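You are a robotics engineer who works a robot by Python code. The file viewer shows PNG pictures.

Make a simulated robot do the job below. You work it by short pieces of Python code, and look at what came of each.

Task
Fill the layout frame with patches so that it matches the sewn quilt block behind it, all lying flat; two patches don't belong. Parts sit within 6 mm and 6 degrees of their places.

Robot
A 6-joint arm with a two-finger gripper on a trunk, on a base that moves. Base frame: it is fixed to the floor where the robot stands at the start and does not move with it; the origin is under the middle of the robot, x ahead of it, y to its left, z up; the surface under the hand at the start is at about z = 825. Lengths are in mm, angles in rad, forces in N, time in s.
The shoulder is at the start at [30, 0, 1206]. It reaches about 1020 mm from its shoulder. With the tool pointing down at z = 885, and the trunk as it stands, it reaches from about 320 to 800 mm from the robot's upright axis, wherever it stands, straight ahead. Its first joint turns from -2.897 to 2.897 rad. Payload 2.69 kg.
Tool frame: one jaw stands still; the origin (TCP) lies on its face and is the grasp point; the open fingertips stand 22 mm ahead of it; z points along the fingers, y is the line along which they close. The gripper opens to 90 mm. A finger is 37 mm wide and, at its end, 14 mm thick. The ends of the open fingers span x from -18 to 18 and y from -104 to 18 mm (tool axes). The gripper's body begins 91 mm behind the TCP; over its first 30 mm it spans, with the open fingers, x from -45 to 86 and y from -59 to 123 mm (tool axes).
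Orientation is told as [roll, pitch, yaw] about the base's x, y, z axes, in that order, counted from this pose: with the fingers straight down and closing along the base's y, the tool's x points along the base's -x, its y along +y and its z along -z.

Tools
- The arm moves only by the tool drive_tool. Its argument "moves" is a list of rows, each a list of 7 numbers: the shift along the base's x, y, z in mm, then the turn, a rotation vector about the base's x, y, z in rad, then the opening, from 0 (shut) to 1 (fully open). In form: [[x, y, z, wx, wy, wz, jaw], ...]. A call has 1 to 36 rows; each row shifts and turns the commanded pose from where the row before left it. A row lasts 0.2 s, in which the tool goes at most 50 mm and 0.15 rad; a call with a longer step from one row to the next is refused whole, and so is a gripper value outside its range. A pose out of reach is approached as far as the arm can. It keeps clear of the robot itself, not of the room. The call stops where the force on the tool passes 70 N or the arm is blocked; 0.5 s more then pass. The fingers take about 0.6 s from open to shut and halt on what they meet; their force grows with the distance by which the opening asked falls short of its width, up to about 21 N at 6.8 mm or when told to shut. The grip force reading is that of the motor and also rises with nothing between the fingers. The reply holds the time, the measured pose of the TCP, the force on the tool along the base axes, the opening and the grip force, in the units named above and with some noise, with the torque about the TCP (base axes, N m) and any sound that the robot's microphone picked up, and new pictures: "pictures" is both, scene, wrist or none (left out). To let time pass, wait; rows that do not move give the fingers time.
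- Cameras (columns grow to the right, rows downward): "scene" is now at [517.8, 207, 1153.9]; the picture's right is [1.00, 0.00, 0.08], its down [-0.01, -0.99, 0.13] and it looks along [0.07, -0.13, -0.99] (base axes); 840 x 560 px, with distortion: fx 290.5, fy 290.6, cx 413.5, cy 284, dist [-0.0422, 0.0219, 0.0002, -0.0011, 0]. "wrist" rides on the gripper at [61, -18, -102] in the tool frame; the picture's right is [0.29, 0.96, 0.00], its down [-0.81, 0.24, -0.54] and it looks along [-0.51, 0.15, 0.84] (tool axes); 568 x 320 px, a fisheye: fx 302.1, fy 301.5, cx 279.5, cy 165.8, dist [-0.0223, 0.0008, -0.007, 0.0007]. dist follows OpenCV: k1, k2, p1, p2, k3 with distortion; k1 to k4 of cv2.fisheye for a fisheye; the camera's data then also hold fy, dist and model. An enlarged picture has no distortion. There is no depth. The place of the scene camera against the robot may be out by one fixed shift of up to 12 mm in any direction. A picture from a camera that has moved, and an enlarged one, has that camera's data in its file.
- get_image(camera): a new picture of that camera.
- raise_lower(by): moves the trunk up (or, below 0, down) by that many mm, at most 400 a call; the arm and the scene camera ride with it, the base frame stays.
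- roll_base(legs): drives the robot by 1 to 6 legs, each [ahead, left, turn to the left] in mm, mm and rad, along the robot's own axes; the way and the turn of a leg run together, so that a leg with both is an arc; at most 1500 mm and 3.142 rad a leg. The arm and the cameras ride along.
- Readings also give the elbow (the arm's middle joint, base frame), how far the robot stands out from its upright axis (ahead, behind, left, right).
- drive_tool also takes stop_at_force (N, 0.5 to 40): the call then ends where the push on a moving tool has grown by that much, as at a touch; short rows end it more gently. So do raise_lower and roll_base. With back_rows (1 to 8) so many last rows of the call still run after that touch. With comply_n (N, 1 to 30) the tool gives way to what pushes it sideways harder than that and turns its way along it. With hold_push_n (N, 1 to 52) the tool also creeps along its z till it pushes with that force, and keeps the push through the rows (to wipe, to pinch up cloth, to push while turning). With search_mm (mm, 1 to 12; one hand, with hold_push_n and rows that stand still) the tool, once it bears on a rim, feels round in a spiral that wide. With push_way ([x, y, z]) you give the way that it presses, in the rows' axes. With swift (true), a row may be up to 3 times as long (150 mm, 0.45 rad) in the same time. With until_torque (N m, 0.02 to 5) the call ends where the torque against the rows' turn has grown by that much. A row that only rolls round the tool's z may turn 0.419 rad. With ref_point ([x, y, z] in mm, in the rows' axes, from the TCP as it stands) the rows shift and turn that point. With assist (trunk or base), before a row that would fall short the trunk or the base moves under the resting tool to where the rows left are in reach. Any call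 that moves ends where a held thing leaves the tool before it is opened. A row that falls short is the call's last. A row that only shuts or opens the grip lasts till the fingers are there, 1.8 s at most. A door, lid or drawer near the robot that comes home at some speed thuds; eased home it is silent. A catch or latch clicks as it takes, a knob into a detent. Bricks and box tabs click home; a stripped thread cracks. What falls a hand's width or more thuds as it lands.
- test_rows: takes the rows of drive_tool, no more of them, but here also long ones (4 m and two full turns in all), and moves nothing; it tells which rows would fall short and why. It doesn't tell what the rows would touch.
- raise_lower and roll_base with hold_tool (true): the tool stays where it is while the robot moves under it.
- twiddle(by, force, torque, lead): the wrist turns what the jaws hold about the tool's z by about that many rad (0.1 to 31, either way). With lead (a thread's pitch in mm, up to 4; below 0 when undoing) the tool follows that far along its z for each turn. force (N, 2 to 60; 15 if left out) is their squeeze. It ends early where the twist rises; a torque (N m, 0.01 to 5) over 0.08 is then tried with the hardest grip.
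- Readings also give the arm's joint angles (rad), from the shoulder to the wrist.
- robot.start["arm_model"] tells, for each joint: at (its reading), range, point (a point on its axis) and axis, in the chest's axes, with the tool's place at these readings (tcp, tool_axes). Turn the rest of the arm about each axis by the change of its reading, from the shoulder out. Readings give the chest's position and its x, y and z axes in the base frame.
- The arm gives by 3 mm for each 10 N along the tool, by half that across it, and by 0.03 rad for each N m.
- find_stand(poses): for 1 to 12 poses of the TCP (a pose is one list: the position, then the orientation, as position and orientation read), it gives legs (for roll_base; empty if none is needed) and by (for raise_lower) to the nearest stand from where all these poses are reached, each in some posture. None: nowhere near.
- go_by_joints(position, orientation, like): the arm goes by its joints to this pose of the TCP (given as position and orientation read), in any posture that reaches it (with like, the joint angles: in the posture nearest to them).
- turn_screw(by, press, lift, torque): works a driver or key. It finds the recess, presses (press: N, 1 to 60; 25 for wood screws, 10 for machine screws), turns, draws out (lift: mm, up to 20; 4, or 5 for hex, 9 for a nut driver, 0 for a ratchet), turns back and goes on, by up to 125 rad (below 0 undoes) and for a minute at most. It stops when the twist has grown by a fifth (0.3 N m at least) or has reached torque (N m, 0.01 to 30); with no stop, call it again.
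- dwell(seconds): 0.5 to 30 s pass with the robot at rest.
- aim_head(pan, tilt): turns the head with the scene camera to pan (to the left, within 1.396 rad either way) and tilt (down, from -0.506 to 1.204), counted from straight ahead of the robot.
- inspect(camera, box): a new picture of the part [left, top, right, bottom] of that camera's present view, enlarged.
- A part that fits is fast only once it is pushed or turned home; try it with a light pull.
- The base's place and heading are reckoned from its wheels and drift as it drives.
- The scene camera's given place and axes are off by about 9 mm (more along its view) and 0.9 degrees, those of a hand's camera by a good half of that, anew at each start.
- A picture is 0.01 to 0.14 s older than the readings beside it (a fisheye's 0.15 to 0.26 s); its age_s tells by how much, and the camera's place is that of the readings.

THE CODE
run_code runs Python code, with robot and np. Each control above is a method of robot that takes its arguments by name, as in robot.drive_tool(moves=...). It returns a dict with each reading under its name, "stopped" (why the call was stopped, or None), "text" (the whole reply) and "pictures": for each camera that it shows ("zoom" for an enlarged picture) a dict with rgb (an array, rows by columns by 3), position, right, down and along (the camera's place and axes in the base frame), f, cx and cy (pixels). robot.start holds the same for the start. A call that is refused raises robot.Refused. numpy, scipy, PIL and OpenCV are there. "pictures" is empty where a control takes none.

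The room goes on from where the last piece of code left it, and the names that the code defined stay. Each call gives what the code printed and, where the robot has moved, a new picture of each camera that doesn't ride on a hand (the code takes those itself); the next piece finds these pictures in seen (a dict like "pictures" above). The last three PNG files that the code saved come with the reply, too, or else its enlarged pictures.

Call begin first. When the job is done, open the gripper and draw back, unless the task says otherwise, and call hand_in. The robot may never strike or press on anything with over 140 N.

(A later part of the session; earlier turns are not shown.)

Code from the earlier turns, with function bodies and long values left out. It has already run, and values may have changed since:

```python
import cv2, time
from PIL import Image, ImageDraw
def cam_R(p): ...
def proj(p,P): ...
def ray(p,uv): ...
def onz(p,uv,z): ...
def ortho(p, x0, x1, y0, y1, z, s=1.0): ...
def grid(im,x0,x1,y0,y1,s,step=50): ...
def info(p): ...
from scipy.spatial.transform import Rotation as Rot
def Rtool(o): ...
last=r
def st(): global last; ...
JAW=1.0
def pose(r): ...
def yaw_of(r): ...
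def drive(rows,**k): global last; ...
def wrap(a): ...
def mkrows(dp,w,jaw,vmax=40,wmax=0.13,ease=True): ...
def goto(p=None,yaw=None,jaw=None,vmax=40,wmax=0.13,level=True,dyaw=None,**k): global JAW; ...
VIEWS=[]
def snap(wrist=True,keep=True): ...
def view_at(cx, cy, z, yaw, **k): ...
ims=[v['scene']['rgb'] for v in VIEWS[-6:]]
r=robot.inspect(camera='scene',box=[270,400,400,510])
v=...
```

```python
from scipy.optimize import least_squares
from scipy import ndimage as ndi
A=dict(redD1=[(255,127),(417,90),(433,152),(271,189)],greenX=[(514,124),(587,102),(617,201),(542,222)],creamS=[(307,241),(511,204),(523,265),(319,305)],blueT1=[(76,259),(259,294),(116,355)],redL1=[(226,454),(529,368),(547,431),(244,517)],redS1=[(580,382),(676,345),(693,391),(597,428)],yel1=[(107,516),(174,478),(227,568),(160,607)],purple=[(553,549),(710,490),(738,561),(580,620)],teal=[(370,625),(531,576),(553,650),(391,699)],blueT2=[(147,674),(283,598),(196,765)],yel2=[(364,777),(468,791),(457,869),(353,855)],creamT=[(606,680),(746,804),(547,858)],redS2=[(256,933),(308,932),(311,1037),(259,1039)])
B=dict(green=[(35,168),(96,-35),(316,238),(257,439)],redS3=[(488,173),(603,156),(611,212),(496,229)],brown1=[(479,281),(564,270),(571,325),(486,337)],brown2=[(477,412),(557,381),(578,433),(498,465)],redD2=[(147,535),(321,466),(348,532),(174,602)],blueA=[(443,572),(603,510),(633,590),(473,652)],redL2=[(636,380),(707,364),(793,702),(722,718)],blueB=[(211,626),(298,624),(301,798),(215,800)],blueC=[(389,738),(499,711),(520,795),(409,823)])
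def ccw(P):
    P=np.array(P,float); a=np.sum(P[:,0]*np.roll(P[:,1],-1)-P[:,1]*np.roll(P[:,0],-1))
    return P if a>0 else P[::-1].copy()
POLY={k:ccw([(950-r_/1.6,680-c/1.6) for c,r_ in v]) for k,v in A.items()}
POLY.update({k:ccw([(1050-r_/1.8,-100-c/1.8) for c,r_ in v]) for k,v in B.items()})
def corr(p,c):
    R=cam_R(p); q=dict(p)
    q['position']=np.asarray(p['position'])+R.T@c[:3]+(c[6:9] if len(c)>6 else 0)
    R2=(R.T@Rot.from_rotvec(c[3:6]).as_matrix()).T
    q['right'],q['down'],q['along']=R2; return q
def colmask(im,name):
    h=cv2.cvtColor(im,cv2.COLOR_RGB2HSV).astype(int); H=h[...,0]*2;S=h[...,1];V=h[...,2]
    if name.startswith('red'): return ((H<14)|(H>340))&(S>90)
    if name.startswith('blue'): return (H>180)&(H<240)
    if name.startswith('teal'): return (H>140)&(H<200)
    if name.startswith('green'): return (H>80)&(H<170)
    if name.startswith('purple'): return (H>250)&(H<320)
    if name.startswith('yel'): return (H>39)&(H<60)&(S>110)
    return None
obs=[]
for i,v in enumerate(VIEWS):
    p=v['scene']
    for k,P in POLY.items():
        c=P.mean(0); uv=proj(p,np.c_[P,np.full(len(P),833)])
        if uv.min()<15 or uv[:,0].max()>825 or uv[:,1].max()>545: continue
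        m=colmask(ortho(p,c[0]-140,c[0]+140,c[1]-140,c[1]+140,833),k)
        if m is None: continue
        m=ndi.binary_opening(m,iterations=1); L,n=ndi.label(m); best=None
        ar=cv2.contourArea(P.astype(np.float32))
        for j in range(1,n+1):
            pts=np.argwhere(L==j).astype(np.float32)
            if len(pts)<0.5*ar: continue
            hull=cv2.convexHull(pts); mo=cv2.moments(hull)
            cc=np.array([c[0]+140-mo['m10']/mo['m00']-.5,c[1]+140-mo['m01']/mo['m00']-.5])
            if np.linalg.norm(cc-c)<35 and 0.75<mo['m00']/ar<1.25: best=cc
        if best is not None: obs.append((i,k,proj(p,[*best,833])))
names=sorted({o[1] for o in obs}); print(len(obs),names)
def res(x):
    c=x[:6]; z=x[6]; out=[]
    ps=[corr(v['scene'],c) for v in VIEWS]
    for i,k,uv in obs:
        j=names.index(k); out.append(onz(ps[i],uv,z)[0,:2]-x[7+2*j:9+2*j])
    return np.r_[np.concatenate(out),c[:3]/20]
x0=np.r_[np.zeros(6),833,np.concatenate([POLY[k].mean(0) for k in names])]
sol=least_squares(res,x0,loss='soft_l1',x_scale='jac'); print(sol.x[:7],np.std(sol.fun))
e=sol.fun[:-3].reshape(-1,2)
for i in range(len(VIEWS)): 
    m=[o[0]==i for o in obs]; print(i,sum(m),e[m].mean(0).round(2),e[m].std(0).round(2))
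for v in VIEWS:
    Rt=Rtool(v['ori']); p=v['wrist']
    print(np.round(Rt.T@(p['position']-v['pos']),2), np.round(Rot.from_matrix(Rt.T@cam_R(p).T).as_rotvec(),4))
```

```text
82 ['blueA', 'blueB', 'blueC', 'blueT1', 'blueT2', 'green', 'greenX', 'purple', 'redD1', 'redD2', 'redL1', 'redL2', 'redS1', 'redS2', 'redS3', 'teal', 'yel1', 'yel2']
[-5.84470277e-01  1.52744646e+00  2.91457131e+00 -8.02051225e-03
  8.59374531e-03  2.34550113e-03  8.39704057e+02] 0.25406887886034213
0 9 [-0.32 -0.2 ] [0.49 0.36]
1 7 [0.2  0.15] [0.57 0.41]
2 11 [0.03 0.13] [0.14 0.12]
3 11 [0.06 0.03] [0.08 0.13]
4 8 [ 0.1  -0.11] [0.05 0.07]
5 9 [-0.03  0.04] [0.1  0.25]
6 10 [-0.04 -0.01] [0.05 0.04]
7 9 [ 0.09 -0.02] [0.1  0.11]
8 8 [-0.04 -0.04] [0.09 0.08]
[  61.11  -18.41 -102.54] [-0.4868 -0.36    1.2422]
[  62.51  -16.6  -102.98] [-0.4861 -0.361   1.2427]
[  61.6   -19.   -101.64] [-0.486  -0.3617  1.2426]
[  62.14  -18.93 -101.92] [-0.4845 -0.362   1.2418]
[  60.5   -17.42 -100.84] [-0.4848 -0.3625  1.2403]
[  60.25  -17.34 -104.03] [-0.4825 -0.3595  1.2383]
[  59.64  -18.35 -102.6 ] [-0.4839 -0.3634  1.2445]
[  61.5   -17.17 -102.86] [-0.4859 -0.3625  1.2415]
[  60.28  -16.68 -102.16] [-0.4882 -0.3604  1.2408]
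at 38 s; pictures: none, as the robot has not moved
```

```python
CAL=sol.x[:6].copy(); ZP=sol.x[6]
for j,k in enumerate(names): POLY[k]+=sol.x[7+2*j:9+2*j]-POLY[k].mean(0)
for k in ('creamT','creamS'): POLY[k]=onz(corr(VIEWS[3]['scene'],CAL),proj(VIEWS[3]['scene'],np.c_[POLY[k],np.full(len(POLY[k]),833)]),ZP)[:,:2]
for k in ('brown1','brown2'): POLY[k]=onz(corr(VIEWS[1]['scene'],CAL),proj(VIEWS[1]['scene'],np.c_[POLY[k],np.full(len(POLY[k]),833)]),ZP)[:,:2]
def lab(p):
    if '_lab' not in p: p['_lab']=cv2.cvtColor(np.ascontiguousarray(p['rgb']).astype(np.float32)/255,cv2.COLOR_RGB2Lab)
    return p['_lab']
def edge_pts(p,a,b,z,w=4.0,seg=15.0,trim=3.0,wl=0.5,mode='first',thr=0.55):
    # edge a->b of a ccw polygon; returns world points on the measured edge, with strength
    a=np.asarray(a,float);b=np.asarray(b,float)
    L=np.linalg.norm(b-a); t=(b-a)/L; n=np.array([t[1],-t[0]])
    ns=max(2,int(round((L-2*trim)/seg))); ss=np.linspace(trim,L-trim,ns+1)
    Lb=lab(p); h,wd=Lb.shape[:2]; out=[]
    for s0,s1 in zip(ss[:-1],ss[1:]):
        m=a+t*(s0+s1)/2
        uu=proj(p,np.array([[*m,z],[*(m+n),z]])); ppm=np.linalg.norm(uu[1]-uu[0])
        if uu.min()<0 or ppm<1e-3: continue
        stp=0.25/ppm; d=np.arange(-w-2/ppm,w+2/ppm,stp); sv=np.linspace(s0,s1,24)
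        XY=a+sv[:,None,None]*t+d[None,:,None]*n
        uv=proj(p,np.concatenate([XY,np.full(XY.shape[:2]+(1,),z)],-1)).astype(np.float32)
        if uv.min()<1 or uv[...,0].max()>wd-2 or uv[...,1].max()>h-2: continue
        pr=cv2.remap(Lb,uv[...,0],uv[...,1],cv2.INTER_LINEAR).mean(0)
        g=ndi.gaussian_filter1d(pr,2.5,axis=0,order=1)*4
        G=np.sqrt((wl*g[:,0])**2+g[:,1]**2+g[:,2]**2); G[np.abs(d)>w]=0
        pk=[i for i in range(1,len(G)-1) if G[i]>=G[i-1] and G[i]>G[i+1] and G[i]>thr*G.max() and G[i-1]>0 and G[i+1]>0]
        if not pk: continue
        i=pk[0] if mode=='first' else (pk[-1] if mode=='last' else (max(pk,key=lambda i:G[i]) if mode=='max' else min(pk,key=lambda i:abs(d[i]))))
        o=0.5*(G[i-1]-G[i+1])/(G[i-1]-2*G[i]+G[i+1]-1e-9)
        out.append((m+n*(d[i]+o*stp),G[i]))
    return out
def ba(POLY,CAL,ZP,w):
    E=[]
    for i,v in enumerate(VIEWS):
        lab(v['scene']); p=corr(v['scene'],CAL)
        for k,P in POLY.items():
            uv=proj(p,np.c_[P,np.full(len(P),ZP)])
            if uv.min()<5 or uv[:,0].max()>835 or uv[:,1].max()>555: continue
            for e in range(len(P)):
                for q,g in edge_pts(p,P[e],P[(e+1)%len(P)],ZP,w=w,seg=25):
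                    E.append((i,k,e,proj(p,[*q,ZP])))
    return E
def solve(E,POLY,CAL,ZP):
    ks=list(POLY); off={}; n=0
    for k in ks: off[k]=n; n+=len(POLY[k])
    vi=np.array([e[0] for e in E]); ia=np.array([off[e[1]]+e[2] for e in E]); ib=np.array([off[e[1]]+(e[2]+1)%len(POLY[e[1]]) for e in E])
    Rc=np.zeros((len(E),3))
    for i,v in enumerate(VIEWS):
        m=vi==i
        if m.any(): Rc[m]=ray(v['scene'],np.array([e[3] for e in E])[m])@cam_R(v['scene']).T
    RR=np.array([cam_R(v['scene']).T for v in VIEWS])[vi]; PP=np.array([v['scene']['position'] for v in VIEWS])[vi]
    V0=np.concatenate([POLY[k] for k in ks])
    def f(x):
        d=np.einsum('nij,nj->ni',RR,Rc@Rot.from_rotvec(x[3:6]).as_matrix().T); o=PP+RR@x[:3]
        t=(x[6]-o[:,2])/d[:,2]; W=o[:,:2]+d[:,:2]*t[:,None]
        V=x[7:].reshape(-1,2); a=V[ia]; b=V[ib]; tt=(b-a)/np.linalg.norm(b-a,axis=1)[:,None]
        return np.r_[((W-a)[:,0]*tt[:,1]-(W-a)[:,1]*tt[:,0])*250/t,(x[2]-8)/5,(V-V0).ravel()/100]
    so=least_squares(f,np.r_[CAL,ZP,V0.ravel()],loss='cauchy',f_scale=0.25,x_scale='jac',max_nfev=40)
    V=so.x[7:].reshape(-1,2)
    return {k:V[off[k]:off[k]+len(POLY[k])] for k in ks},so.x[:6],so.x[6],so.fun[:len(E)]
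for w in (4,2.5):
    E=ba(POLY,CAL,ZP,w); POLY,CAL,ZP,rs=solve(E,POLY,CAL,ZP)
    print(len(E),CAL,ZP,np.median(np.abs(rs)))
for k,P in POLY.items():
    print(k,P.mean(0).round(1),np.linalg.norm(np.roll(P,-1,0)-P,axis=1).round(1))
```

```text
1139 [-6.23330565e-01  9.48753018e-01  6.53946664e+00 -8.04599271e-03
  8.42940317e-03  3.67316944e-03] 836.0086606550864 0.0368673922997082
1120 [-6.24703577e-01  6.86411366e-01  8.52344173e+00 -8.04023546e-03
  8.42799631e-03  3.68450303e-03] 834.0052269778594 0.036930839835816645
redD1 [858.3 460. ] [103.3  39.9 103.4  40. ]
greenX [844.9 324. ] [47.7 63.7 47.4 63.7]
creamS [788.1 416.9] [127.3  39.4 127.3  39.5]
blueT1 [758.2 577.5] [ 95.7 115.1  63.8]
redL1 [673.1 434. ] [191.2  39.5 191.4  39.3]
redS1 [707.1 281.8] [63.5 31.4 63.5 31.4]
yel1 [612.  567.1] [47.4 63.6 47.3 63.5]
purple [603.9 277.2] [103.3  47.4 103.4  47.4]
teal [553.9 389.3] [103.7  47.5 103.6  47.6]
blueT2 [529.6 542. ] [114.2  95.   63.3]
yel2 [442.9 420.2] [63.2 47.4 63.3 47.2]
creamT [467.5 286.2] [126.9 114.3 114.2]
redS2 [346.5 496.6] [31.5 63.4 31.4 63.2]
green [ 935.2 -203.8] [115.  191.5 115.2 191.3]
redS3 [ 941.3 -409.8] [63.6 32.2 63.6 31.6]
brown1 [ 879.3 -395.6] [46.5 23.6 49.6 35. ]
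brown2 [ 814.6 -396.7] [47.5 33.1 47.7 30.8]
redD2 [ 753.5 -242.4] [103.6  39.6 103.7  39.4]
blueA [ 728.1 -401.3] [95.9 47.7 95.9 47.6]
redL2 [ 749.9 -499.1] [ 39.7 191.2  39.7 191.4]
blueB [ 656.5 -247.3] [47.8 95.5 48.  95.8]
blueC [ 626.3 -355.1] [63.6 47.8 63.9 47.6]
at 38 s; pictures: none, as the robot has not moved
```

```python
TH=0.298
view_at(600,30,1080,TH)
def zoom_at(P,half=50,cam='scene',base=None,cal=None):
    base=base or VIEWS[-1][cam]; cal=CAL if cal is None else cal
    uv=proj(corr(base,cal),P); W,H=(840,560) if cam=='scene' else (568,320)
    hx,hy=half*1.5,half
    box=[max(0,uv[0]-hx),max(0,uv[1]-hy),min(W,uv[0]+hx),min(H,uv[1]+hy)]
    return robot.inspect(camera=cam,box=[int(round(b)) for b in box])['pictures']['zoom']
pc=corr(VIEWS[-1]['scene'],CAL)
grid(ortho(pc,380,860,-240,260,834,2),380,860,-240,260,2).save('a.png')
```

```text
[622.8, -40.2, 1082.3] [0.004, 0.006, 0.297] [0.07, 0.616, 0.0, 1.593, 0.002, 0.935, -0.367]
at 43 s; pictures: scene, a.png
```

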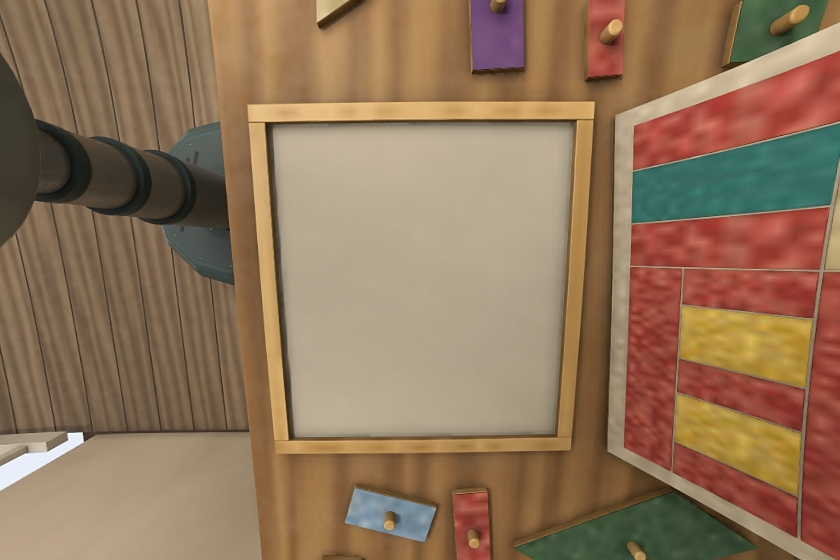

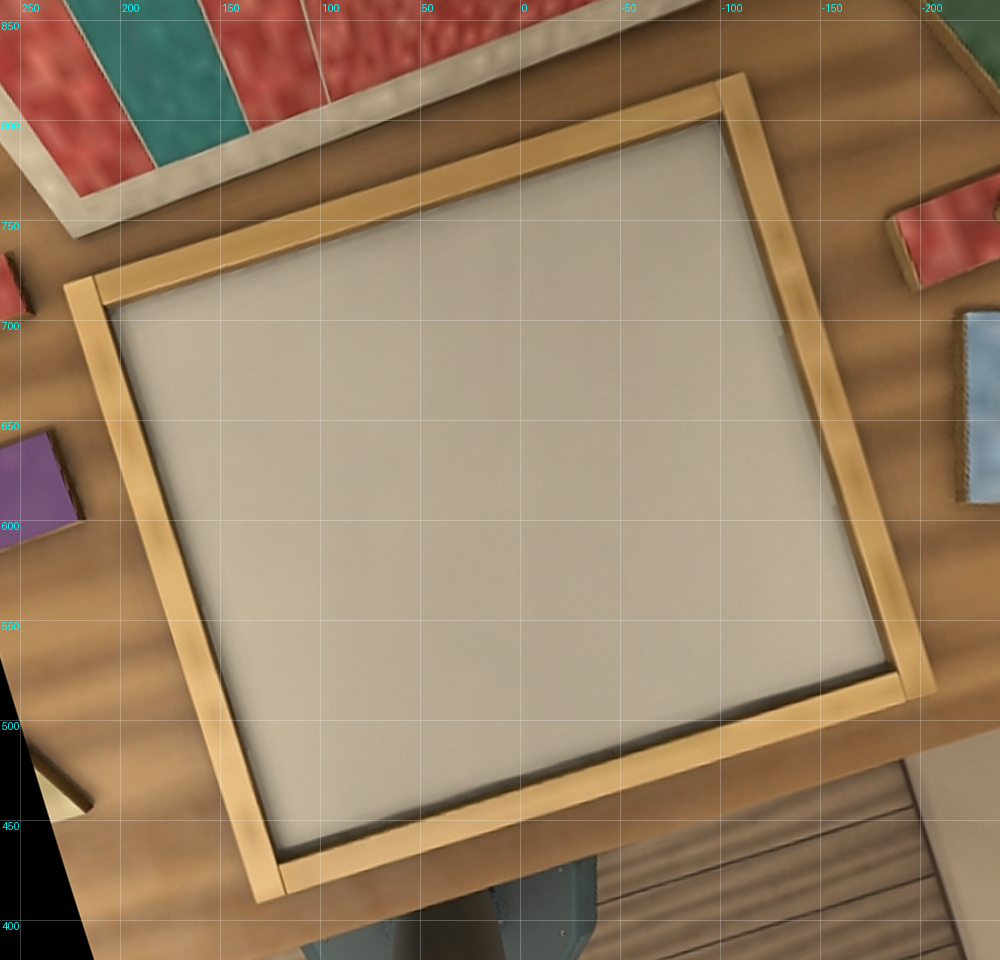

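```python
FC=np.array([[860-863/2,260-277/2],[860-672/2,260-897/2],[860-112/2,260-724/2],[860-305/2,260-103/2]])  # BL,BR,TR,TL
print(FC)
ZF=[[zoom_at([*c,834],half=40) for c in FC]]
def mosaic(ims,nc=2,scale=1.0):
    h=max(i.shape[0] for i in ims); w=max(i.shape[1] for i in ims); nr=(len(ims)+nc-1)//nc
    M=np.zeros((nr*h,nc*w,3),np.uint8)
    for j,i in enumerate(ims): M[j//nc*h:j//nc*h+i.shape[0],j%nc*w:j%nc*w+i.shape[1]]=i
    I=Image.fromarray(M)
    return I if scale==1 else I.resize((int(I.width*scale),int(I.height*scale)),Image.LANCZOS)
mosaic([z['rgb'] for z in ZF[0]],2,0.9).save('a.png')
view_at(520,-40,1060,TH+np.pi/2)
ZF.append([zoom_at([*c,834],half=40) for c in FC])
mosaic([z['rgb'] for z in ZF[1]],2,0.9).save('b.png')
```

```text
[[ 428.5  121.5]
 [ 524.  -188.5]
 [ 804.  -102. ]
 [ 707.5  208.5]]
[592.5, -17.6, 1058.0] [-0.003, -0.003, 1.865] [0.035, 0.583, 0.0, 1.737, 0.005, 0.817, -1.904]
at 47 s; pictures: scene, a.png, b.png
```

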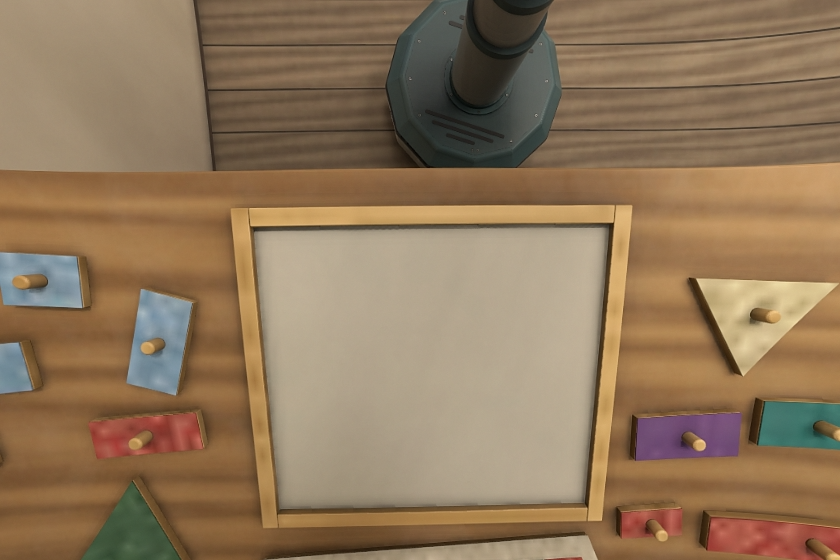

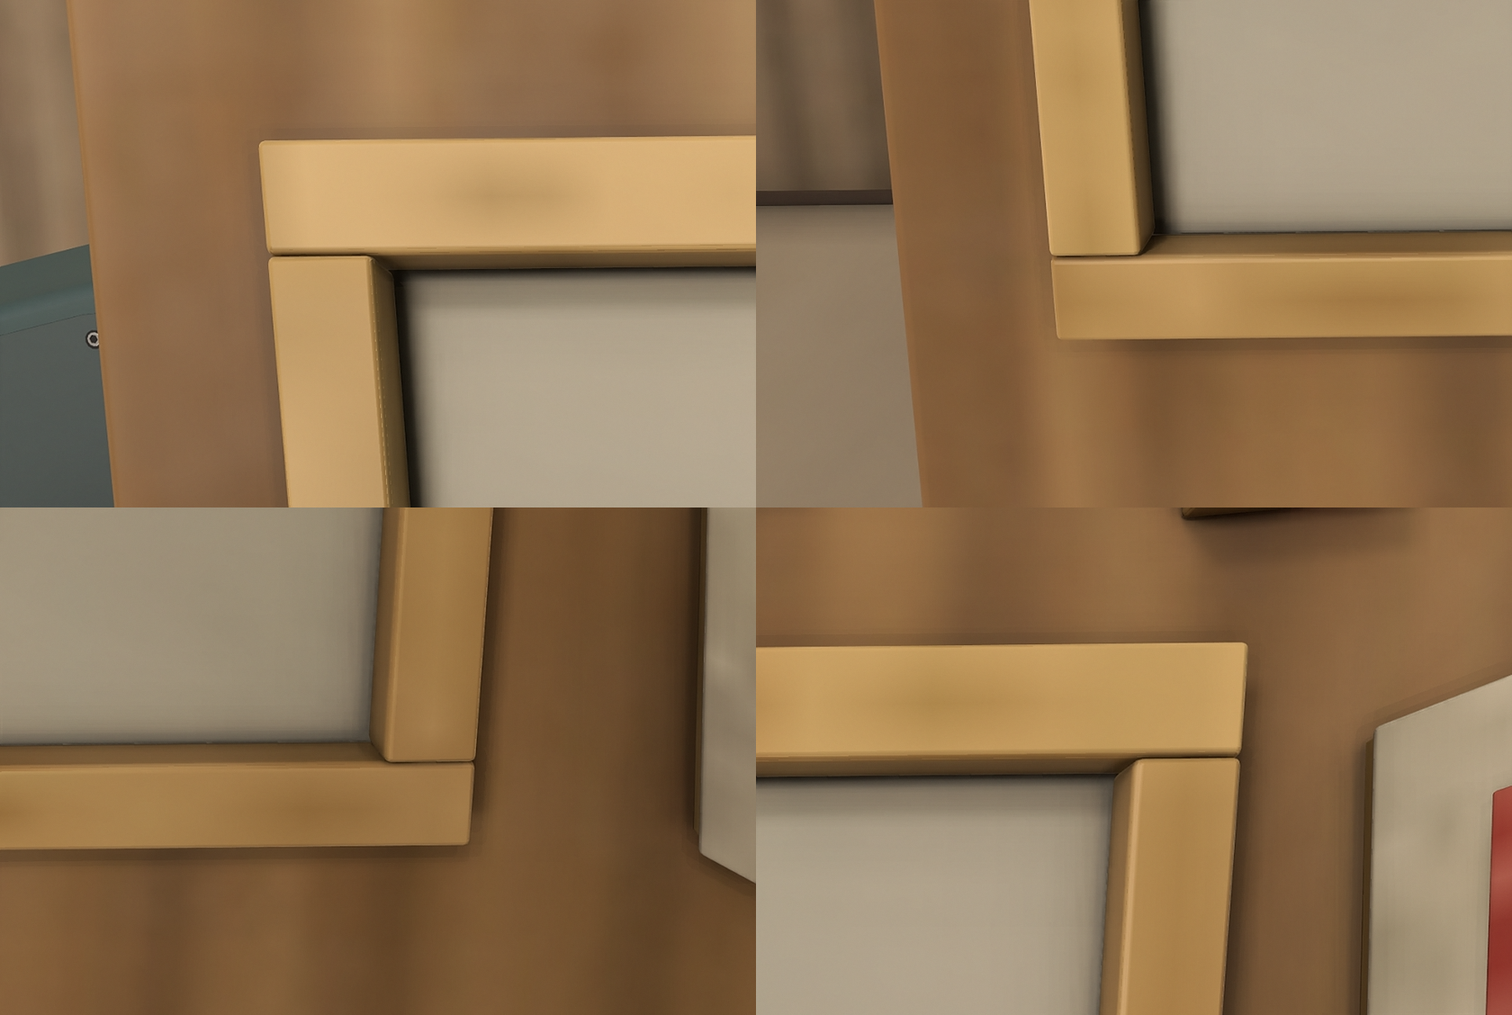

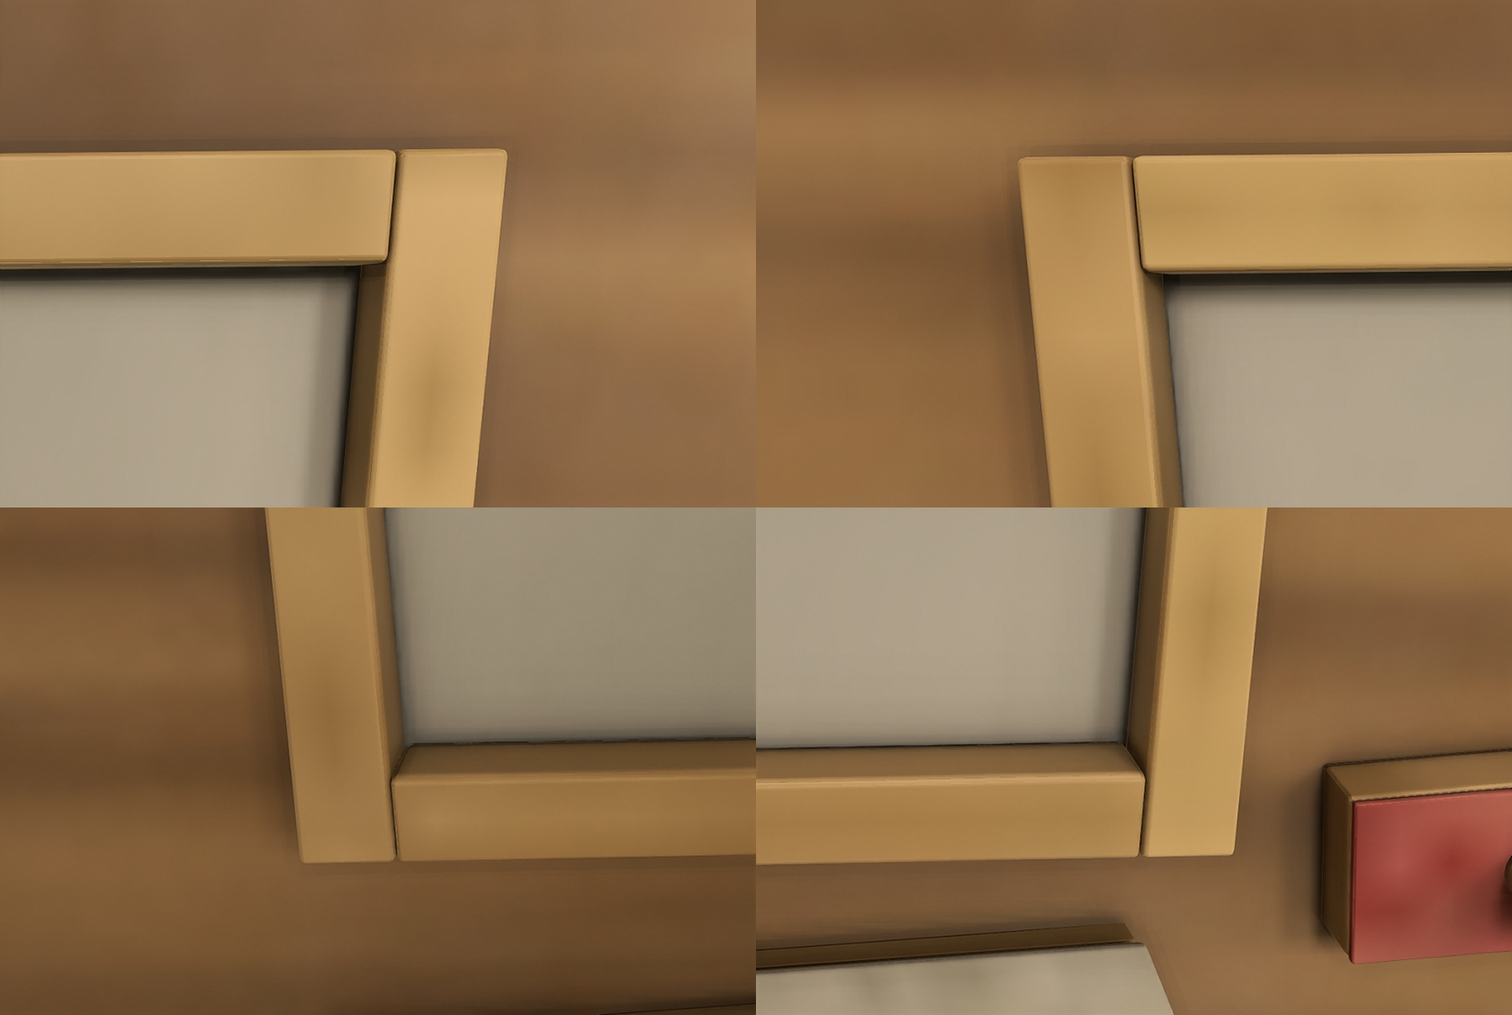

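```python
def tri(ps,uvs):
    Am=np.zeros((3,3)); b=np.zeros(3)
    for p,uv in zip(ps,uvs):
        d=ray(p,uv)[0]; Pm=np.eye(3)-np.outer(d,d); Am+=Pm; b+=Pm@p['position']
    X=np.linalg.solve(Am,b)
    return X,[round(float(np.linalg.norm(np.cross(X-p['position'],ray(p,uv)[0]))),2) for p,uv in zip(ps,uvs)]
def mo(j,uv): return ((uv[0]+.5)/0.9-.5-(j%2)*840,(uv[1]+.5)/0.9-.5-(j//2)*564)
fl=[[(394,270),(1153,234),(370,741),(1115,773)],[(360,266),(1163,274),(405,745),(1126,743)]]
tp=[[(374,255),(1141,256),(385,762),(1136,757)],[(387,263),(1143,270),(393,781),(1145,777)]]
ou=[[(259,141),(1058,340),(468,845),(1248,642)],[(507,149),(1018,157),(301,863),(1235,855)]]
for nm,S in (('floor',fl),('top',tp),('outer',ou)):
    Xs=[]
    for j in range(4):
        X,e=tri([corr(ZF[i][j],CAL) for i in (0,1)],[mo(j,S[i][j]) for i in (0,1)]); Xs.append(X); print(nm,j,X.round(2),e)
    Xs=np.array(Xs); D=np.roll(Xs,-1,0)-Xs; print(np.linalg.norm(D,axis=1).round(2),np.arctan2(D[:,1],D[:,0])%(np.pi/2),Xs.mean(0))
# patch thickness, from the last zoom
pz=corr(ZF[1][3],CAL)
top=onz(pz,mo(3,(1351,799)),ZP)[0]
for z in (823,824,825,826,827): print(z,proj(pz,[top[0],top[1],z])*0.9+[756,507.6])
```

```text
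floor 0 [430.78 120.29 832.7 ] [0.26, 0.26]
floor 1 [ 525.98 -184.71  833.48] [0.24, 0.24]
floor 2 [801.93 -99.34 832.17] [0.3, 0.3]
floor 3 [706.   206.57 832.49] [0.33, 0.33]
[319.52 288.85 320.59 288.43] [0.30255682 0.30003398 0.30385544 0.30377127] [616.17291368  10.70325326 832.70982784]
top 0 [430.8  120.09 838.58] [0.27, 0.27]
top 1 [ 525.92 -185.31  838.06] [0.47, 0.47]
top 2 [800.26 -98.25 839.76] [0.35, 0.35]
top 3 [705.85 205.95 838.89] [0.08, 0.08]
[319.87 287.82 318.51 288.14] [0.30195159 0.30729511 0.30092284 0.30256854] [615.70825324  10.61908451 838.82169805]
outer 0 [410.99 130.61 838.29] [0.31, 0.31]
outer 1 [ 515.75 -205.29  837.74] [0.44, 0.44]
outer 2 [ 820.38 -109.36  838.9 ] [0.31, 0.31]
outer 3 [715.71 225.78 838.87] [0.37, 0.37]
[351.86 319.38 351.1  319.24] [0.30232369 0.30509023 0.30272713 0.30271009] [615.70753598  10.43553534 838.45085531]
823 [1304.90535949  740.35563645]
824 [1308.9585456   745.53323308]
825 [1313.0376491   750.74393693]
826 [1317.14291936  755.98806657]
827 [1321.27460898  761.26594467]
at 47 s; pictures: none, as the robot has not moved
```

```python
def info(p): return {k:(np.round(v,4).tolist() if isinstance(v,np.ndarray) else v) for k,v in p.items() if k not in('rgb','_lab')}
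for i in (0,1):
    print(info(VIEWS[-2+i]['scene']))
    for z in ZF[i]: print('   ',info(z))
E=ba(POLY,CAL,ZP,2.5)
for i,v in enumerate(VIEWS):
    p=corr(v['scene'],CAL); rows=[];bb=[]
    for e in E:
        if e[0]!=i: continue
        P=POLY[e[1]]; a=P[e[2]]; b=P[(e[2]+1)%len(P)]; t=(b-a)/np.linalg.norm(b-a); n=np.array([t[1],-t[0]])
        W=onz(p,e[3],ZP)[0,:2]; rows.append(n); bb.append((W-a)@n)
    rows=np.array(rows); bb=np.array(bb)
    so=least_squares(lambda x:rows@x-bb,[0,0],loss='cauchy',f_scale=0.2)
    print(i,len(bb),so.x.round(2),np.median(np.abs(so.fun)).round(3),v['head'])
```

```text
{'position': [593.6, 54.1, 1128.6], 'right': [0.9566, 0.2912, -0.0072], 'down': [0.2897, -0.9485, 0.1285], 'along': [0.0306, -0.125, -0.9917], 'f': 290.5, 'cx': 413.5, 'cy': 284.0, 'fy': 290.6, 'dist': [-0.0422, 0.0219, 0.0002, -0.0011, 0.0], 'model': 'radial', 'age_s': 0.129}
    {'position': [593.6, 54.1, 1128.6], 'right': [0.9566, 0.2912, -0.0072], 'down': [0.2897, -0.9485, 0.1285], 'along': [0.0306, -0.125, -0.9917], 'f': 1981.8, 'cx': 1441.2, 'cy': 1404.4, 'age_s': 0.129}
    {'position': [593.6, 54.1, 1128.6], 'right': [0.9566, 0.2912, -0.0072], 'down': [0.2897, -0.9485, 0.1285], 'along': [0.0306, -0.125, -0.9917], 'f': 1979.8, 'cx': 1287.5, 'cy': -796.1, 'age_s': 0.129}
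    {'position': [593.6, 54.1, 1128.6], 'right': [0.9566, 0.2912, -0.0072], 'down': [0.2897, -0.9485, 0.1285], 'along': [0.0306, -0.125, -0.9917], 'f': 1969.4, 'cx': -565.3, 'cy': -772.5, 'age_s': 0.129}
    {'position': [593.6, 54.1, 1128.6], 'right': [0.9566, 0.2912, -0.0072], 'down': [0.2897, -0.9485, 0.1285], 'along': [0.0306, -0.125, -0.9917], 'f': 1968.1, 'cx': -710.7, 'cy': 1413.4, 'age_s': 0.129}
{'position': [496.7, -47.4, 1102.8], 'right': [-0.2903, 0.9569, 0.0023], 'down': [0.9482, 0.2873, 0.1358], 'along': [0.1293, 0.0416, -0.9907], 'f': 290.5, 'cx': 413.5, 'cy': 284.0, 'fy': 290.6, 'dist': [-0.0422, 0.0219, 0.0002, -0.0011, 0.0], 'model': 'radial', 'age_s': 0.115}
    {'position': [496.7, -47.4, 1102.8], 'right': [-0.2903, 0.9569, 0.0023], 'down': [0.9482, 0.2873, 0.1358], 'along': [0.1293, 0.0416, -0.9907], 'f': 1955.0, 'cx': -942.0, 'cy': 708.1, 'age_s': 0.115}
    {'position': [496.7, -47.4, 1102.8], 'right': [-0.2903, 0.9569, 0.0023], 'down': [0.9482, 0.2873, 0.1358], 'along': [0.1293, 0.0416, -0.9907], 'f': 1978.6, 'cx': 1554.9, 'cy': 697.2, 'age_s': 0.115}
    {'position': [496.7, -47.4, 1102.8], 'right': [-0.2903, 0.9569, 0.0023], 'down': [0.9482, 0.2873, 0.1358], 'along': [0.1293, 0.0416, -0.9907], 'f': 1989.7, 'cx': 1383.6, 'cy': -1306.5, 'age_s': 0.115}
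    {'position': [496.7, -47.4, 1102.8], 'right': [-0.2903, 0.9569, 0.0023], 'down': [0.9482, 0.2873, 0.1358], 'along': [0.1293, 0.0416, -0.9907], 'f': 1978.6, 'cx': -780.9, 'cy': -1259.1, 'age_s': 0.115}
0 137 [-0.07  0.01] 0.121 [0.002, 0.133]
1 108 [0.02 0.  ] 0.03 [0.002, 0.133]
2 141 [-0.1   0.05] 0.058 [0.002, 0.133]
3 141 [0.05 0.04] 0.045 [0.002, 0.133]
4 113 [ 0.06 -0.05] 0.028 [0.002, 0.133]
5 131 [-0.01  0.04] 0.03 [0.002, 0.133]
6 133 [-0.07 -0.01] 0.034 [0.002, 0.133]
7 119 [ 0.05 -0.03] 0.032 [0.002, 0.133]
8 97 [-0.03 -0.01] 0.028 [0.002, 0.133]
9 12 [ 0.03 -0.14] 0.05 [0.002, 0.133]
10 44 [0.13 0.05] 0.094 [0.002, 0.133]
at 47 s; pictures: none, as the robot has not moved
```

```python
ims=[]
for i in (0,1):
    pc=corr(VIEWS[-2+i]['scene'],CAL)
    for j in range(4):
        z=corr(ZF[i][j],CAL); c=FC[j]
        a=ortho(pc,c[0]-25,c[0]+25,c[1]-25,c[1]+25,834,6); b=ortho(z,c[0]-25,c[0]+25,c[1]-25,c[1]+25,834,6)
        ga=cv2.cvtColor(a,cv2.COLOR_RGB2GRAY).astype(np.float32); gb=cv2.GaussianBlur(cv2.cvtColor(b,cv2.COLOR_RGB2GRAY).astype(np.float32),(0,0),3)
        Wm=np.eye(2,3,dtype=np.float32)
        cc,Wm=cv2.findTransformECC(ga,gb,Wm,cv2.MOTION_TRANSLATION)
        sh=np.array([-Wm[1,2],-Wm[0,2]])/6
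        print(i,j,sh.round(2),round(cc,3),(proj(pc,[*(c+sh),834])-proj(pc,[*c,834])).round(2))
        ims.append(b)
mosaic(ims,4,1.2).save('a.png')
```

```text
0 0 [ 0.48 -0.26] 0.977 [0.43 0.43]
0 1 [0.41 0.09] 0.973 [0.38 0.03]
0 2 [ 0.12 -0.03] 0.971 [0.09 0.05]
0 3 [ 0.32 -0.33] 0.977 [0.2  0.46]
1 0 [0.25 0.28] 0.971 [0.18 0.36]
1 1 [0.07 0.4 ] 0.967 [0.43 0.21]
1 2 [-0.26  0.42] 0.968 [ 0.45 -0.11]
1 3 [-0.05  0.17] 0.968 [0.16 0.  ]
at 47 s; pictures: a.png
```

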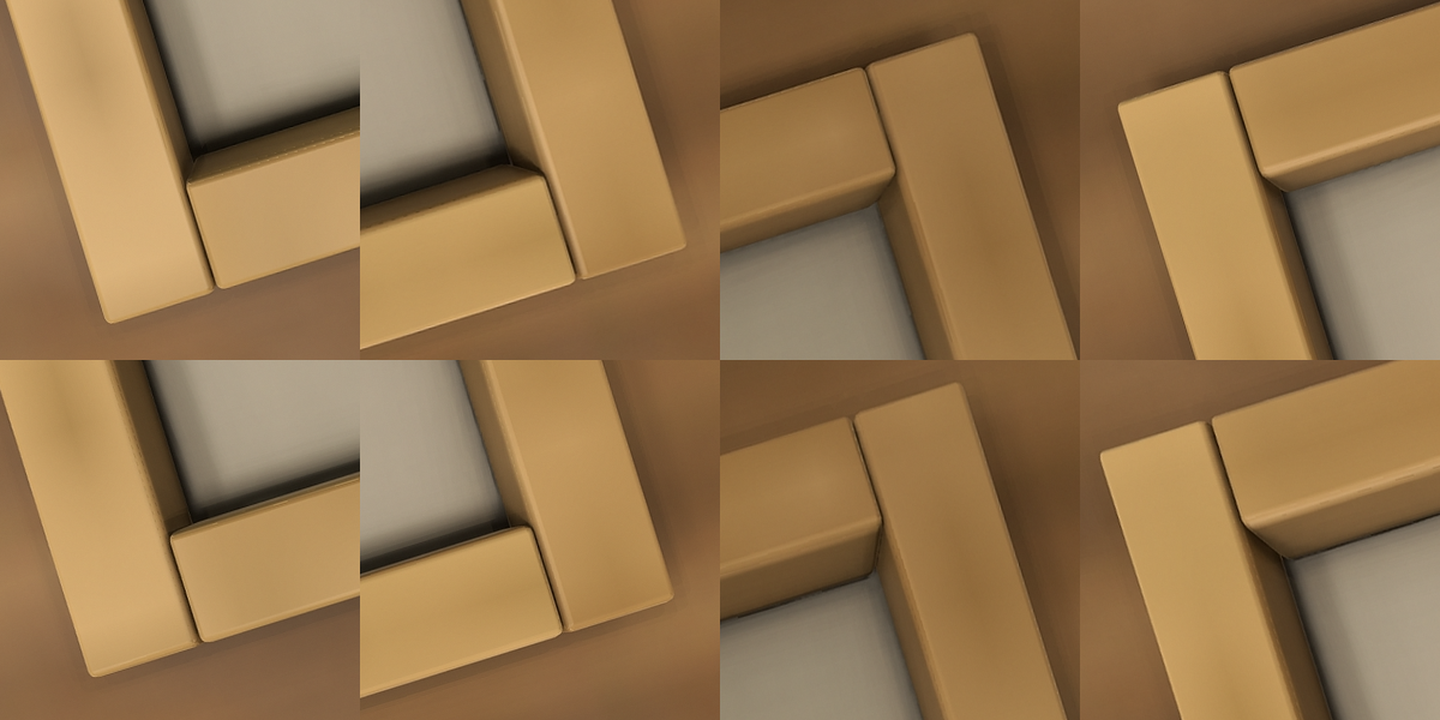

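```python
def fit_shift(p,keys,w=2.0,seg=12):
    rows=[];bb=[]
    for k in keys:
        P=POLY[k]
        for e in range(len(P)):
            a=P[e]; b=P[(e+1)%len(P)]; t=(b-a)/np.linalg.norm(b-a); n=np.array([t[1],-t[0]])
            for q,g in edge_pts(p,a,b,ZP,w=w,seg=seg): rows.append([*n,1]); bb.append((q-a)@n)
    rows=np.array(rows); bb=np.array(bb)
    so=least_squares(lambda x:rows@x-bb,[0,0,0],loss='cauchy',f_scale=0.2)
    return so.x,len(bb),np.median(np.abs(so.fun))
lab(VIEWS[-1]['scene']); pc=corr(VIEWS[-1]['scene'],CAL)
ZZ={}
for k in ('purple','blueB','redD2','redS1'):
    c=POLY[k].mean(0)
    z=zoom_at([*c,ZP],half=62); ZZ[k]=z
    a=fit_shift(pc,[k]); b=fit_shift(corr(z,CAL),[k])
    print(k,a,b,z['f']/290.5,(proj(pc,[*(c+b[0][:2]),ZP])-proj(pc,[*(c+a[0][:2]),ZP])).round(2))
mosaic([z['rgb'] for z in ZZ.values()],2,0.9).save('a.png')
```

```text
purple (array([0.14253134, 0.15983727, 0.03054876]), 22, np.float64(0.05772347582592483)) (array([0.2642869 , 0.33007718, 0.19358774]), 22, np.float64(0.030310008420264475)) 4.418244406196213 [0.11 0.15]
blueB (array([ 0.16441267,  0.03019637, -0.1010349 ]), 21, np.float64(0.05831290580190443)) (array([ 0.28550512,  0.47391984, -0.10843841]), 21, np.float64(0.05310092792819798)) 4.461617900172117 [0.45 0.25]
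redD2 (array([ 0.03760492, -0.00567373,  0.0720159 ]), 22, np.float64(0.05204727409773208)) (array([0.17040748, 0.43566281, 0.06708202]), 22, np.float64(0.04524216468831194)) 4.429948364888125 [0.43 0.23]
redS1 (array([0.1377809 , 0.02199978, 0.18171819]), 13, np.float64(0.12238704459127303)) (array([0.36381758, 0.6057161 , 0.19463364]), 14, np.float64(0.15727850225336557)) 4.489500860585198 [0.44 0.33]
at 47 s; pictures: a.png
```

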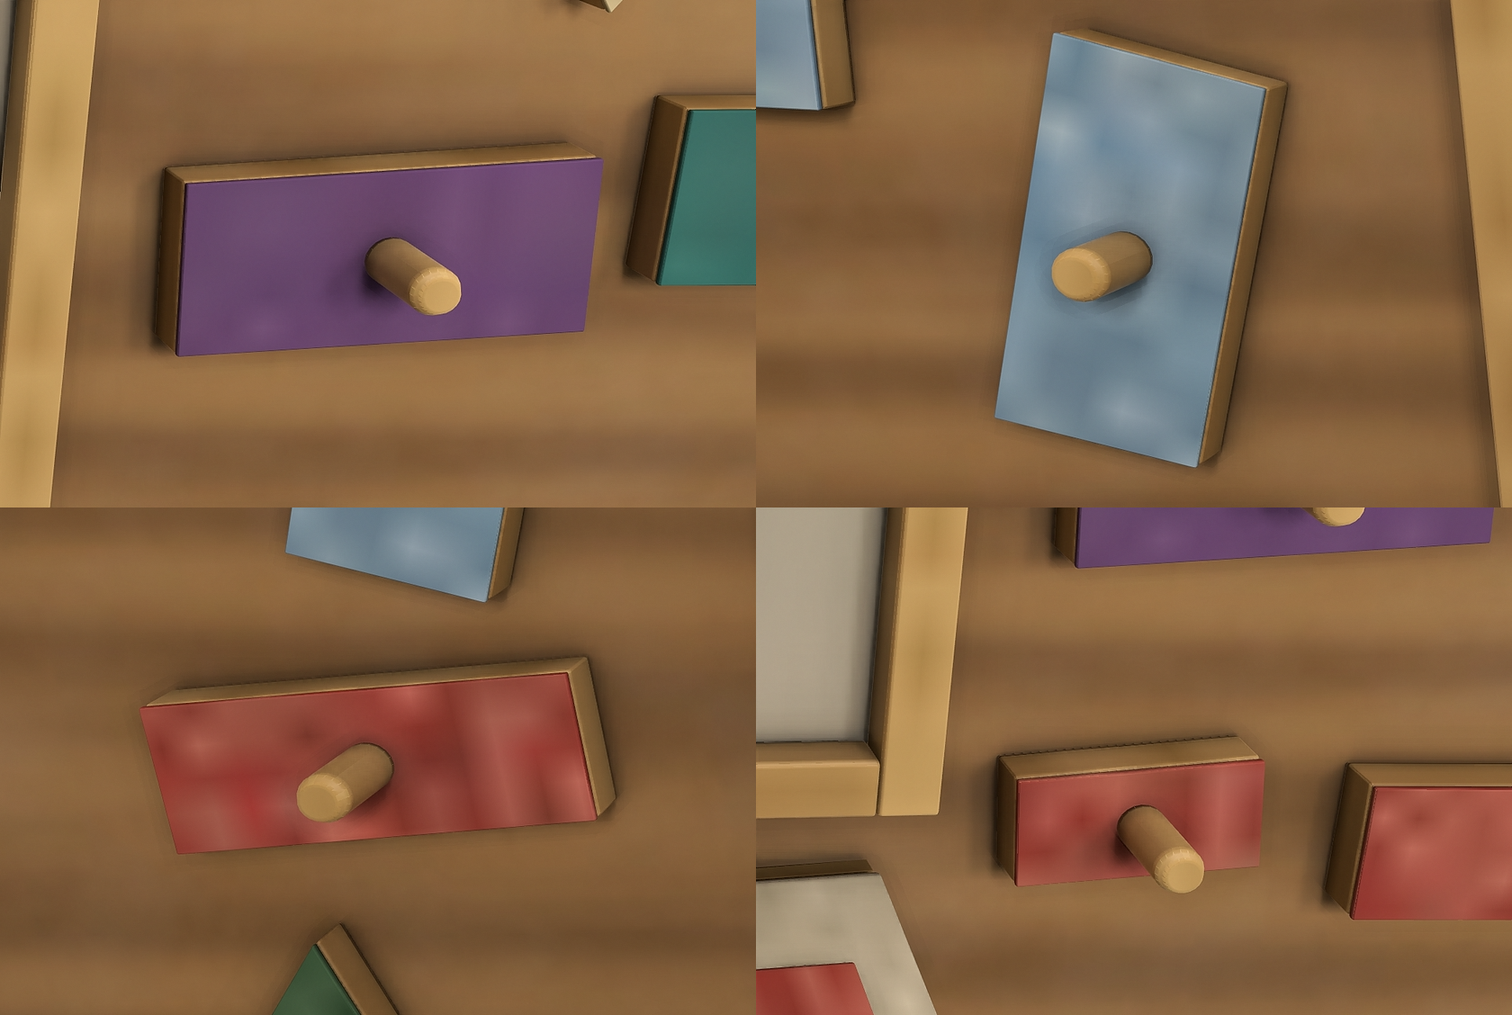

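```python
def fixc(p):
    if not p.get('_fx'): p['cx']-=0.5; p['cy']-=0.5; p['_fx']=True
    return p
def info(p): return {k:(np.round(v,4).tolist() if isinstance(v,np.ndarray) else v) for k,v in p.items() if k!='rgb' and k[0]!='_'}
for v in VIEWS: fixc(v['scene']); fixc(v['wrist'])
for zz in ZF:
    for z in zz: fixc(z)
for z in ZZ.values(): fixc(z)
_corr=corr
def corr(p,c):
    fixc(p); return _corr(p,c)
# fix brown1 initial guess
def rect(c,a,l,w):
    t=np.array([np.cos(a),np.sin(a)]); n=np.array([-t[1],t[0]]); c=np.asarray(c)
    return np.array([c-t*l/2-n*w/2,c+t*l/2-n*w/2,c+t*l/2+n*w/2,c-t*l/2+n*w/2])
for k in ('brown1','brown2'):
    P=ccw([(1050-r_/1.8,-100-c/1.8) for c,r_ in B[k]])
    POLY[k]=onz(corr(VIEWS[1]['scene'],CAL),proj(VIEWS[1]['scene'],np.c_[P,np.full(4,833)]),ZP)[:,:2]
for w in (2.5,2.0):
    E=ba(POLY,CAL,ZP,w); POLY,CAL,ZP,rs=solve(E,POLY,CAL,ZP)
    print(len(E),CAL,ZP,np.median(np.abs(rs)))
for nm,S in (('floor',fl),('top',tp),('outer',ou)):
    Xs=[]
    for j in range(4):
        X,e=tri([corr(ZF[i][j],CAL) for i in (0,1)],[mo(j,S[i][j]) for i in (0,1)]); Xs.append(X); print(nm,j,X.round(2),e)
    Xs=np.array(Xs); D=np.roll(Xs,-1,0)-Xs; print(np.linalg.norm(D,axis=1).round(2),np.arctan2(D[:,1],D[:,0])%(np.pi/2),Xs.mean(0))
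for j,(k,kt) in enumerate((('purple',(436,293)),('blueB',(1076,275)),('redD2',(321,801)),('redS1',(1180,873)))):
    pz=corr(ZZ[k],CAL); c=POLY[k].mean(0)
    for h in (20,22,24,26): print(k,h,(onz(pz,mo(j,kt),ZP+h)[0,:2]-c).round(2))
pz=corr(ZZ['redD2'],CAL); top=onz(pz,mo(2,(569,672)),ZP)[0]
for h in (5,6,7,8): print(h,(onz(pz,mo(2,(587,657)),ZP-h)[0]-top).round(2))
```

```text
1176 [-9.66557812e-01  3.11057786e-01  8.85498086e+00 -7.53139043e-03
  7.99454547e-03  3.21208085e-03] 833.6146262318946 0.030307702290059996
1176 [-9.65338474e-01  3.09873010e-01  8.86033690e+00 -7.53306956e-03
  7.99051576e-03  3.20895405e-03] 833.6103007221358 0.030271981725697342
floor 0 [429.99 120.52 831.47] [0.06, 0.06]
floor 1 [ 525.63 -185.22  832.58] [0.09, 0.09]
floor 2 [802.28 -99.65 830.91] [0.0, 0.0]
floor 3 [706.06 207.19 831.08] [0.0, 0.0]
[320.35 289.59 321.58 289.35] [0.30316245 0.2999693  0.30387805 0.30420189] [615.98798784  10.71248839 831.51114254]
top 0 [430.01 120.32 837.38] [0.04, 0.04]
top 1 [ 525.57 -185.82  837.17] [0.14, 0.14]
top 2 [800.61 -98.56 838.51] [0.05, 0.05]
top 3 [705.9  206.56 837.52] [0.25, 0.25]
[320.7  288.55 319.48 289.05] [0.3025536  0.30721773 0.30096917 0.30298452] [615.52287691  10.62665296 837.6433483 ]
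outer 0 [410.12 130.88 837.08] [0.01, 0.01]
outer 1 [ 515.39 -205.82  836.89] [0.11, 0.11]
outer 2 [ 820.79 -109.69  837.64] [0.02, 0.02]
outer 3 [715.8  226.49 837.45] [0.04, 0.04]
[352.77 320.18 352.19 320.28] [0.30300603 0.30495903 0.30272263 0.30314156] [615.52629071  10.46402652 837.26648778]
purple 20 [ -3.36 -10.42]
purple 22 [ -4.21 -13.04]
purple 24 [ -5.06 -15.66]
purple 26 [ -5.91 -18.28]
blueB 20 [-4.9   5.78]
blueB 22 [-6.18  7.39]
blueB 24 [-7.45  9.  ]
blueB 26 [-8.73 10.61]
redD2 20 [-7.53  5.96]
redD2 22 [-9.59  7.53]
redD2 24 [-11.65   9.1 ]
redD2 26 [-13.71  10.67]
redS1 20 [ -6.34 -10.43]
redS1 22 [ -8.02 -13.08]
redS1 24 [ -9.71 -15.74]
redS1 26 [-11.39 -18.4 ]
5 [-0.98  0.53 -5.  ]
6 [-0.16 -0.05 -6.  ]
7 [ 0.65 -0.62 -7.  ]
8 [ 1.47 -1.19 -8.  ]
at 47 s; pictures: none, as the robot has not moved
```

```python
goto([620,0,1000],TH,jaw=0.25)
r=robot.aim_head(pan=0.0,tilt=0.4)
v=snap(keep=False); print(last['text'])
Image.fromarray(v['wrist']['rgb']).resize((1136,640)).save('w.png')
```

```text
time: 52.5
position: [622.8, -1.8, 999.5]
orientation: [0.0, 0.0, 0.301]
ft_force: [-0.6, 0.0, 0.5]
mean force: [0.29, 0.02, 0.46]
ft_torque: [-0.02, -0.03, -0.01]
grip_width: 23.1
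grasp_force: 0.1
joint angles: [0.003, 0.728, 0.0, 1.649, 0.0, 0.761, -0.305]
elbow: [331.1, -0.8, 1484.9]
trunk travel left (down, up): [-275.0, 265.0]
robot x, y, heading: [-2.8, -1.5, 0.002]
stands out: [671.0, 270.0, 270.0, 270.0]
chest position: [3.5, -0.3, 1207.1]
chest axes: [[1.0, 0.0, -0.0036], [0.0, 1.0, 0.0], [0.0036, 0.0, 1.0]]
head pan, tilt: [0.002, 0.398]
at 52 s; pictures: scene, w.png
```

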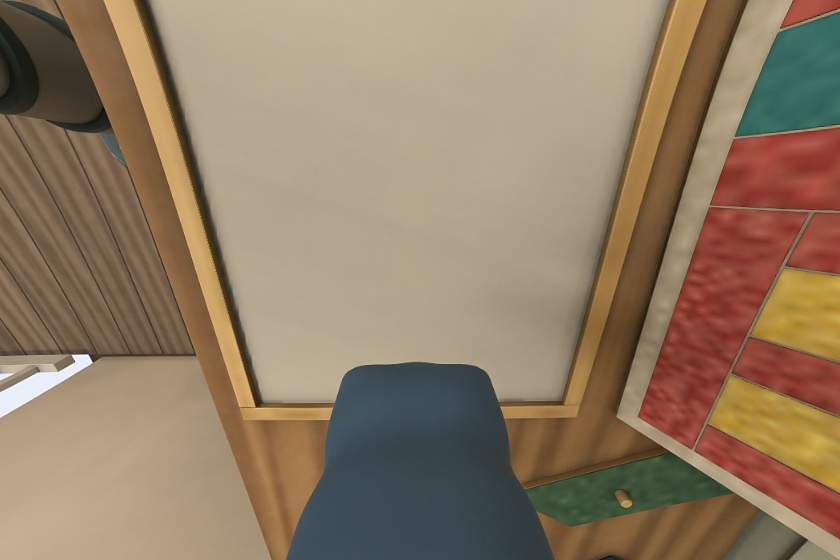

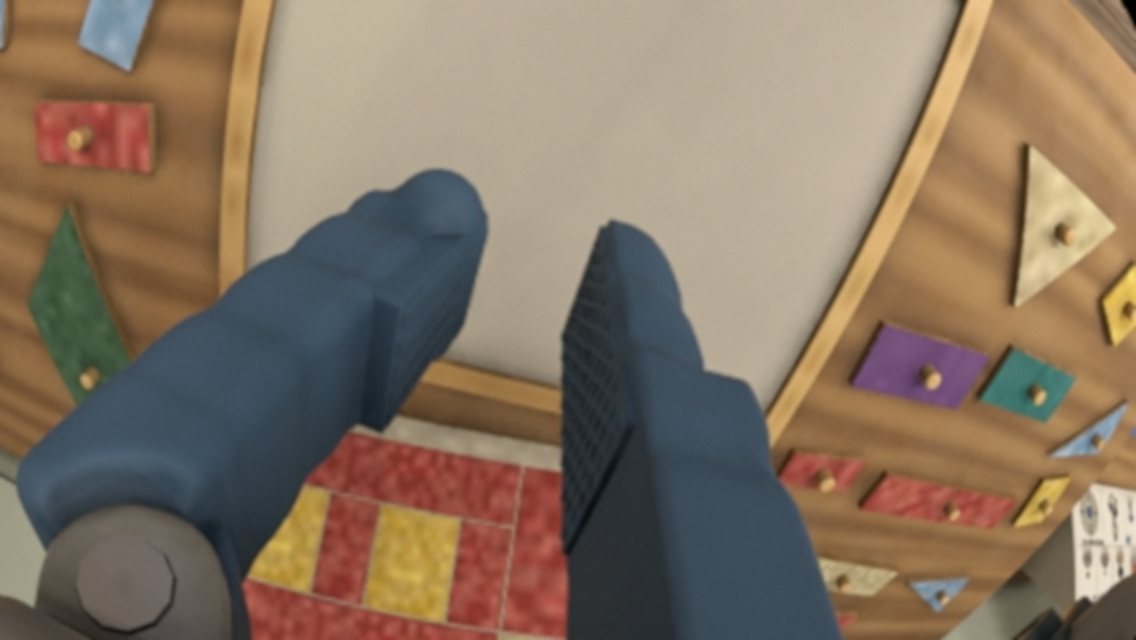

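```python
ims=[]
for j in (0.155,0.0):
    JAW=j; drive([[0,0,0,0,0,0,j]]); st(); print(last['grip_width'],last['grasp_force'])
    z=robot.inspect(camera='wrist',box=[170,70,380,250])['pictures']['zoom']; ims.append(z['rgb']); print(info(z))
mosaic(ims,2,1).save('a.png')
ZW0=z
```

```text
13.5 0.1
{'position': [568.4, -37.5, 1102.0], 'right': [-0.5597, 0.8287, -0.0003], 'down': [0.6996, 0.4727, 0.5358], 'along': [0.4442, 0.2997, -0.8443], 'f': 751.4, 'cx': 297.2, 'cy': 300.8, 'age_s': 0.228}
0.1 17.1
{'position': [568.7, -37.9, 1101.8], 'right': [-0.5597, 0.8287, 0.0002], 'down': [0.7001, 0.4728, 0.5351], 'along': [0.4433, 0.2996, -0.8448], 'f': 751.4, 'cx': 297.2, 'cy': 300.8, 'age_s': 0.217}
at 55 s; pictures: scene, a.png
```

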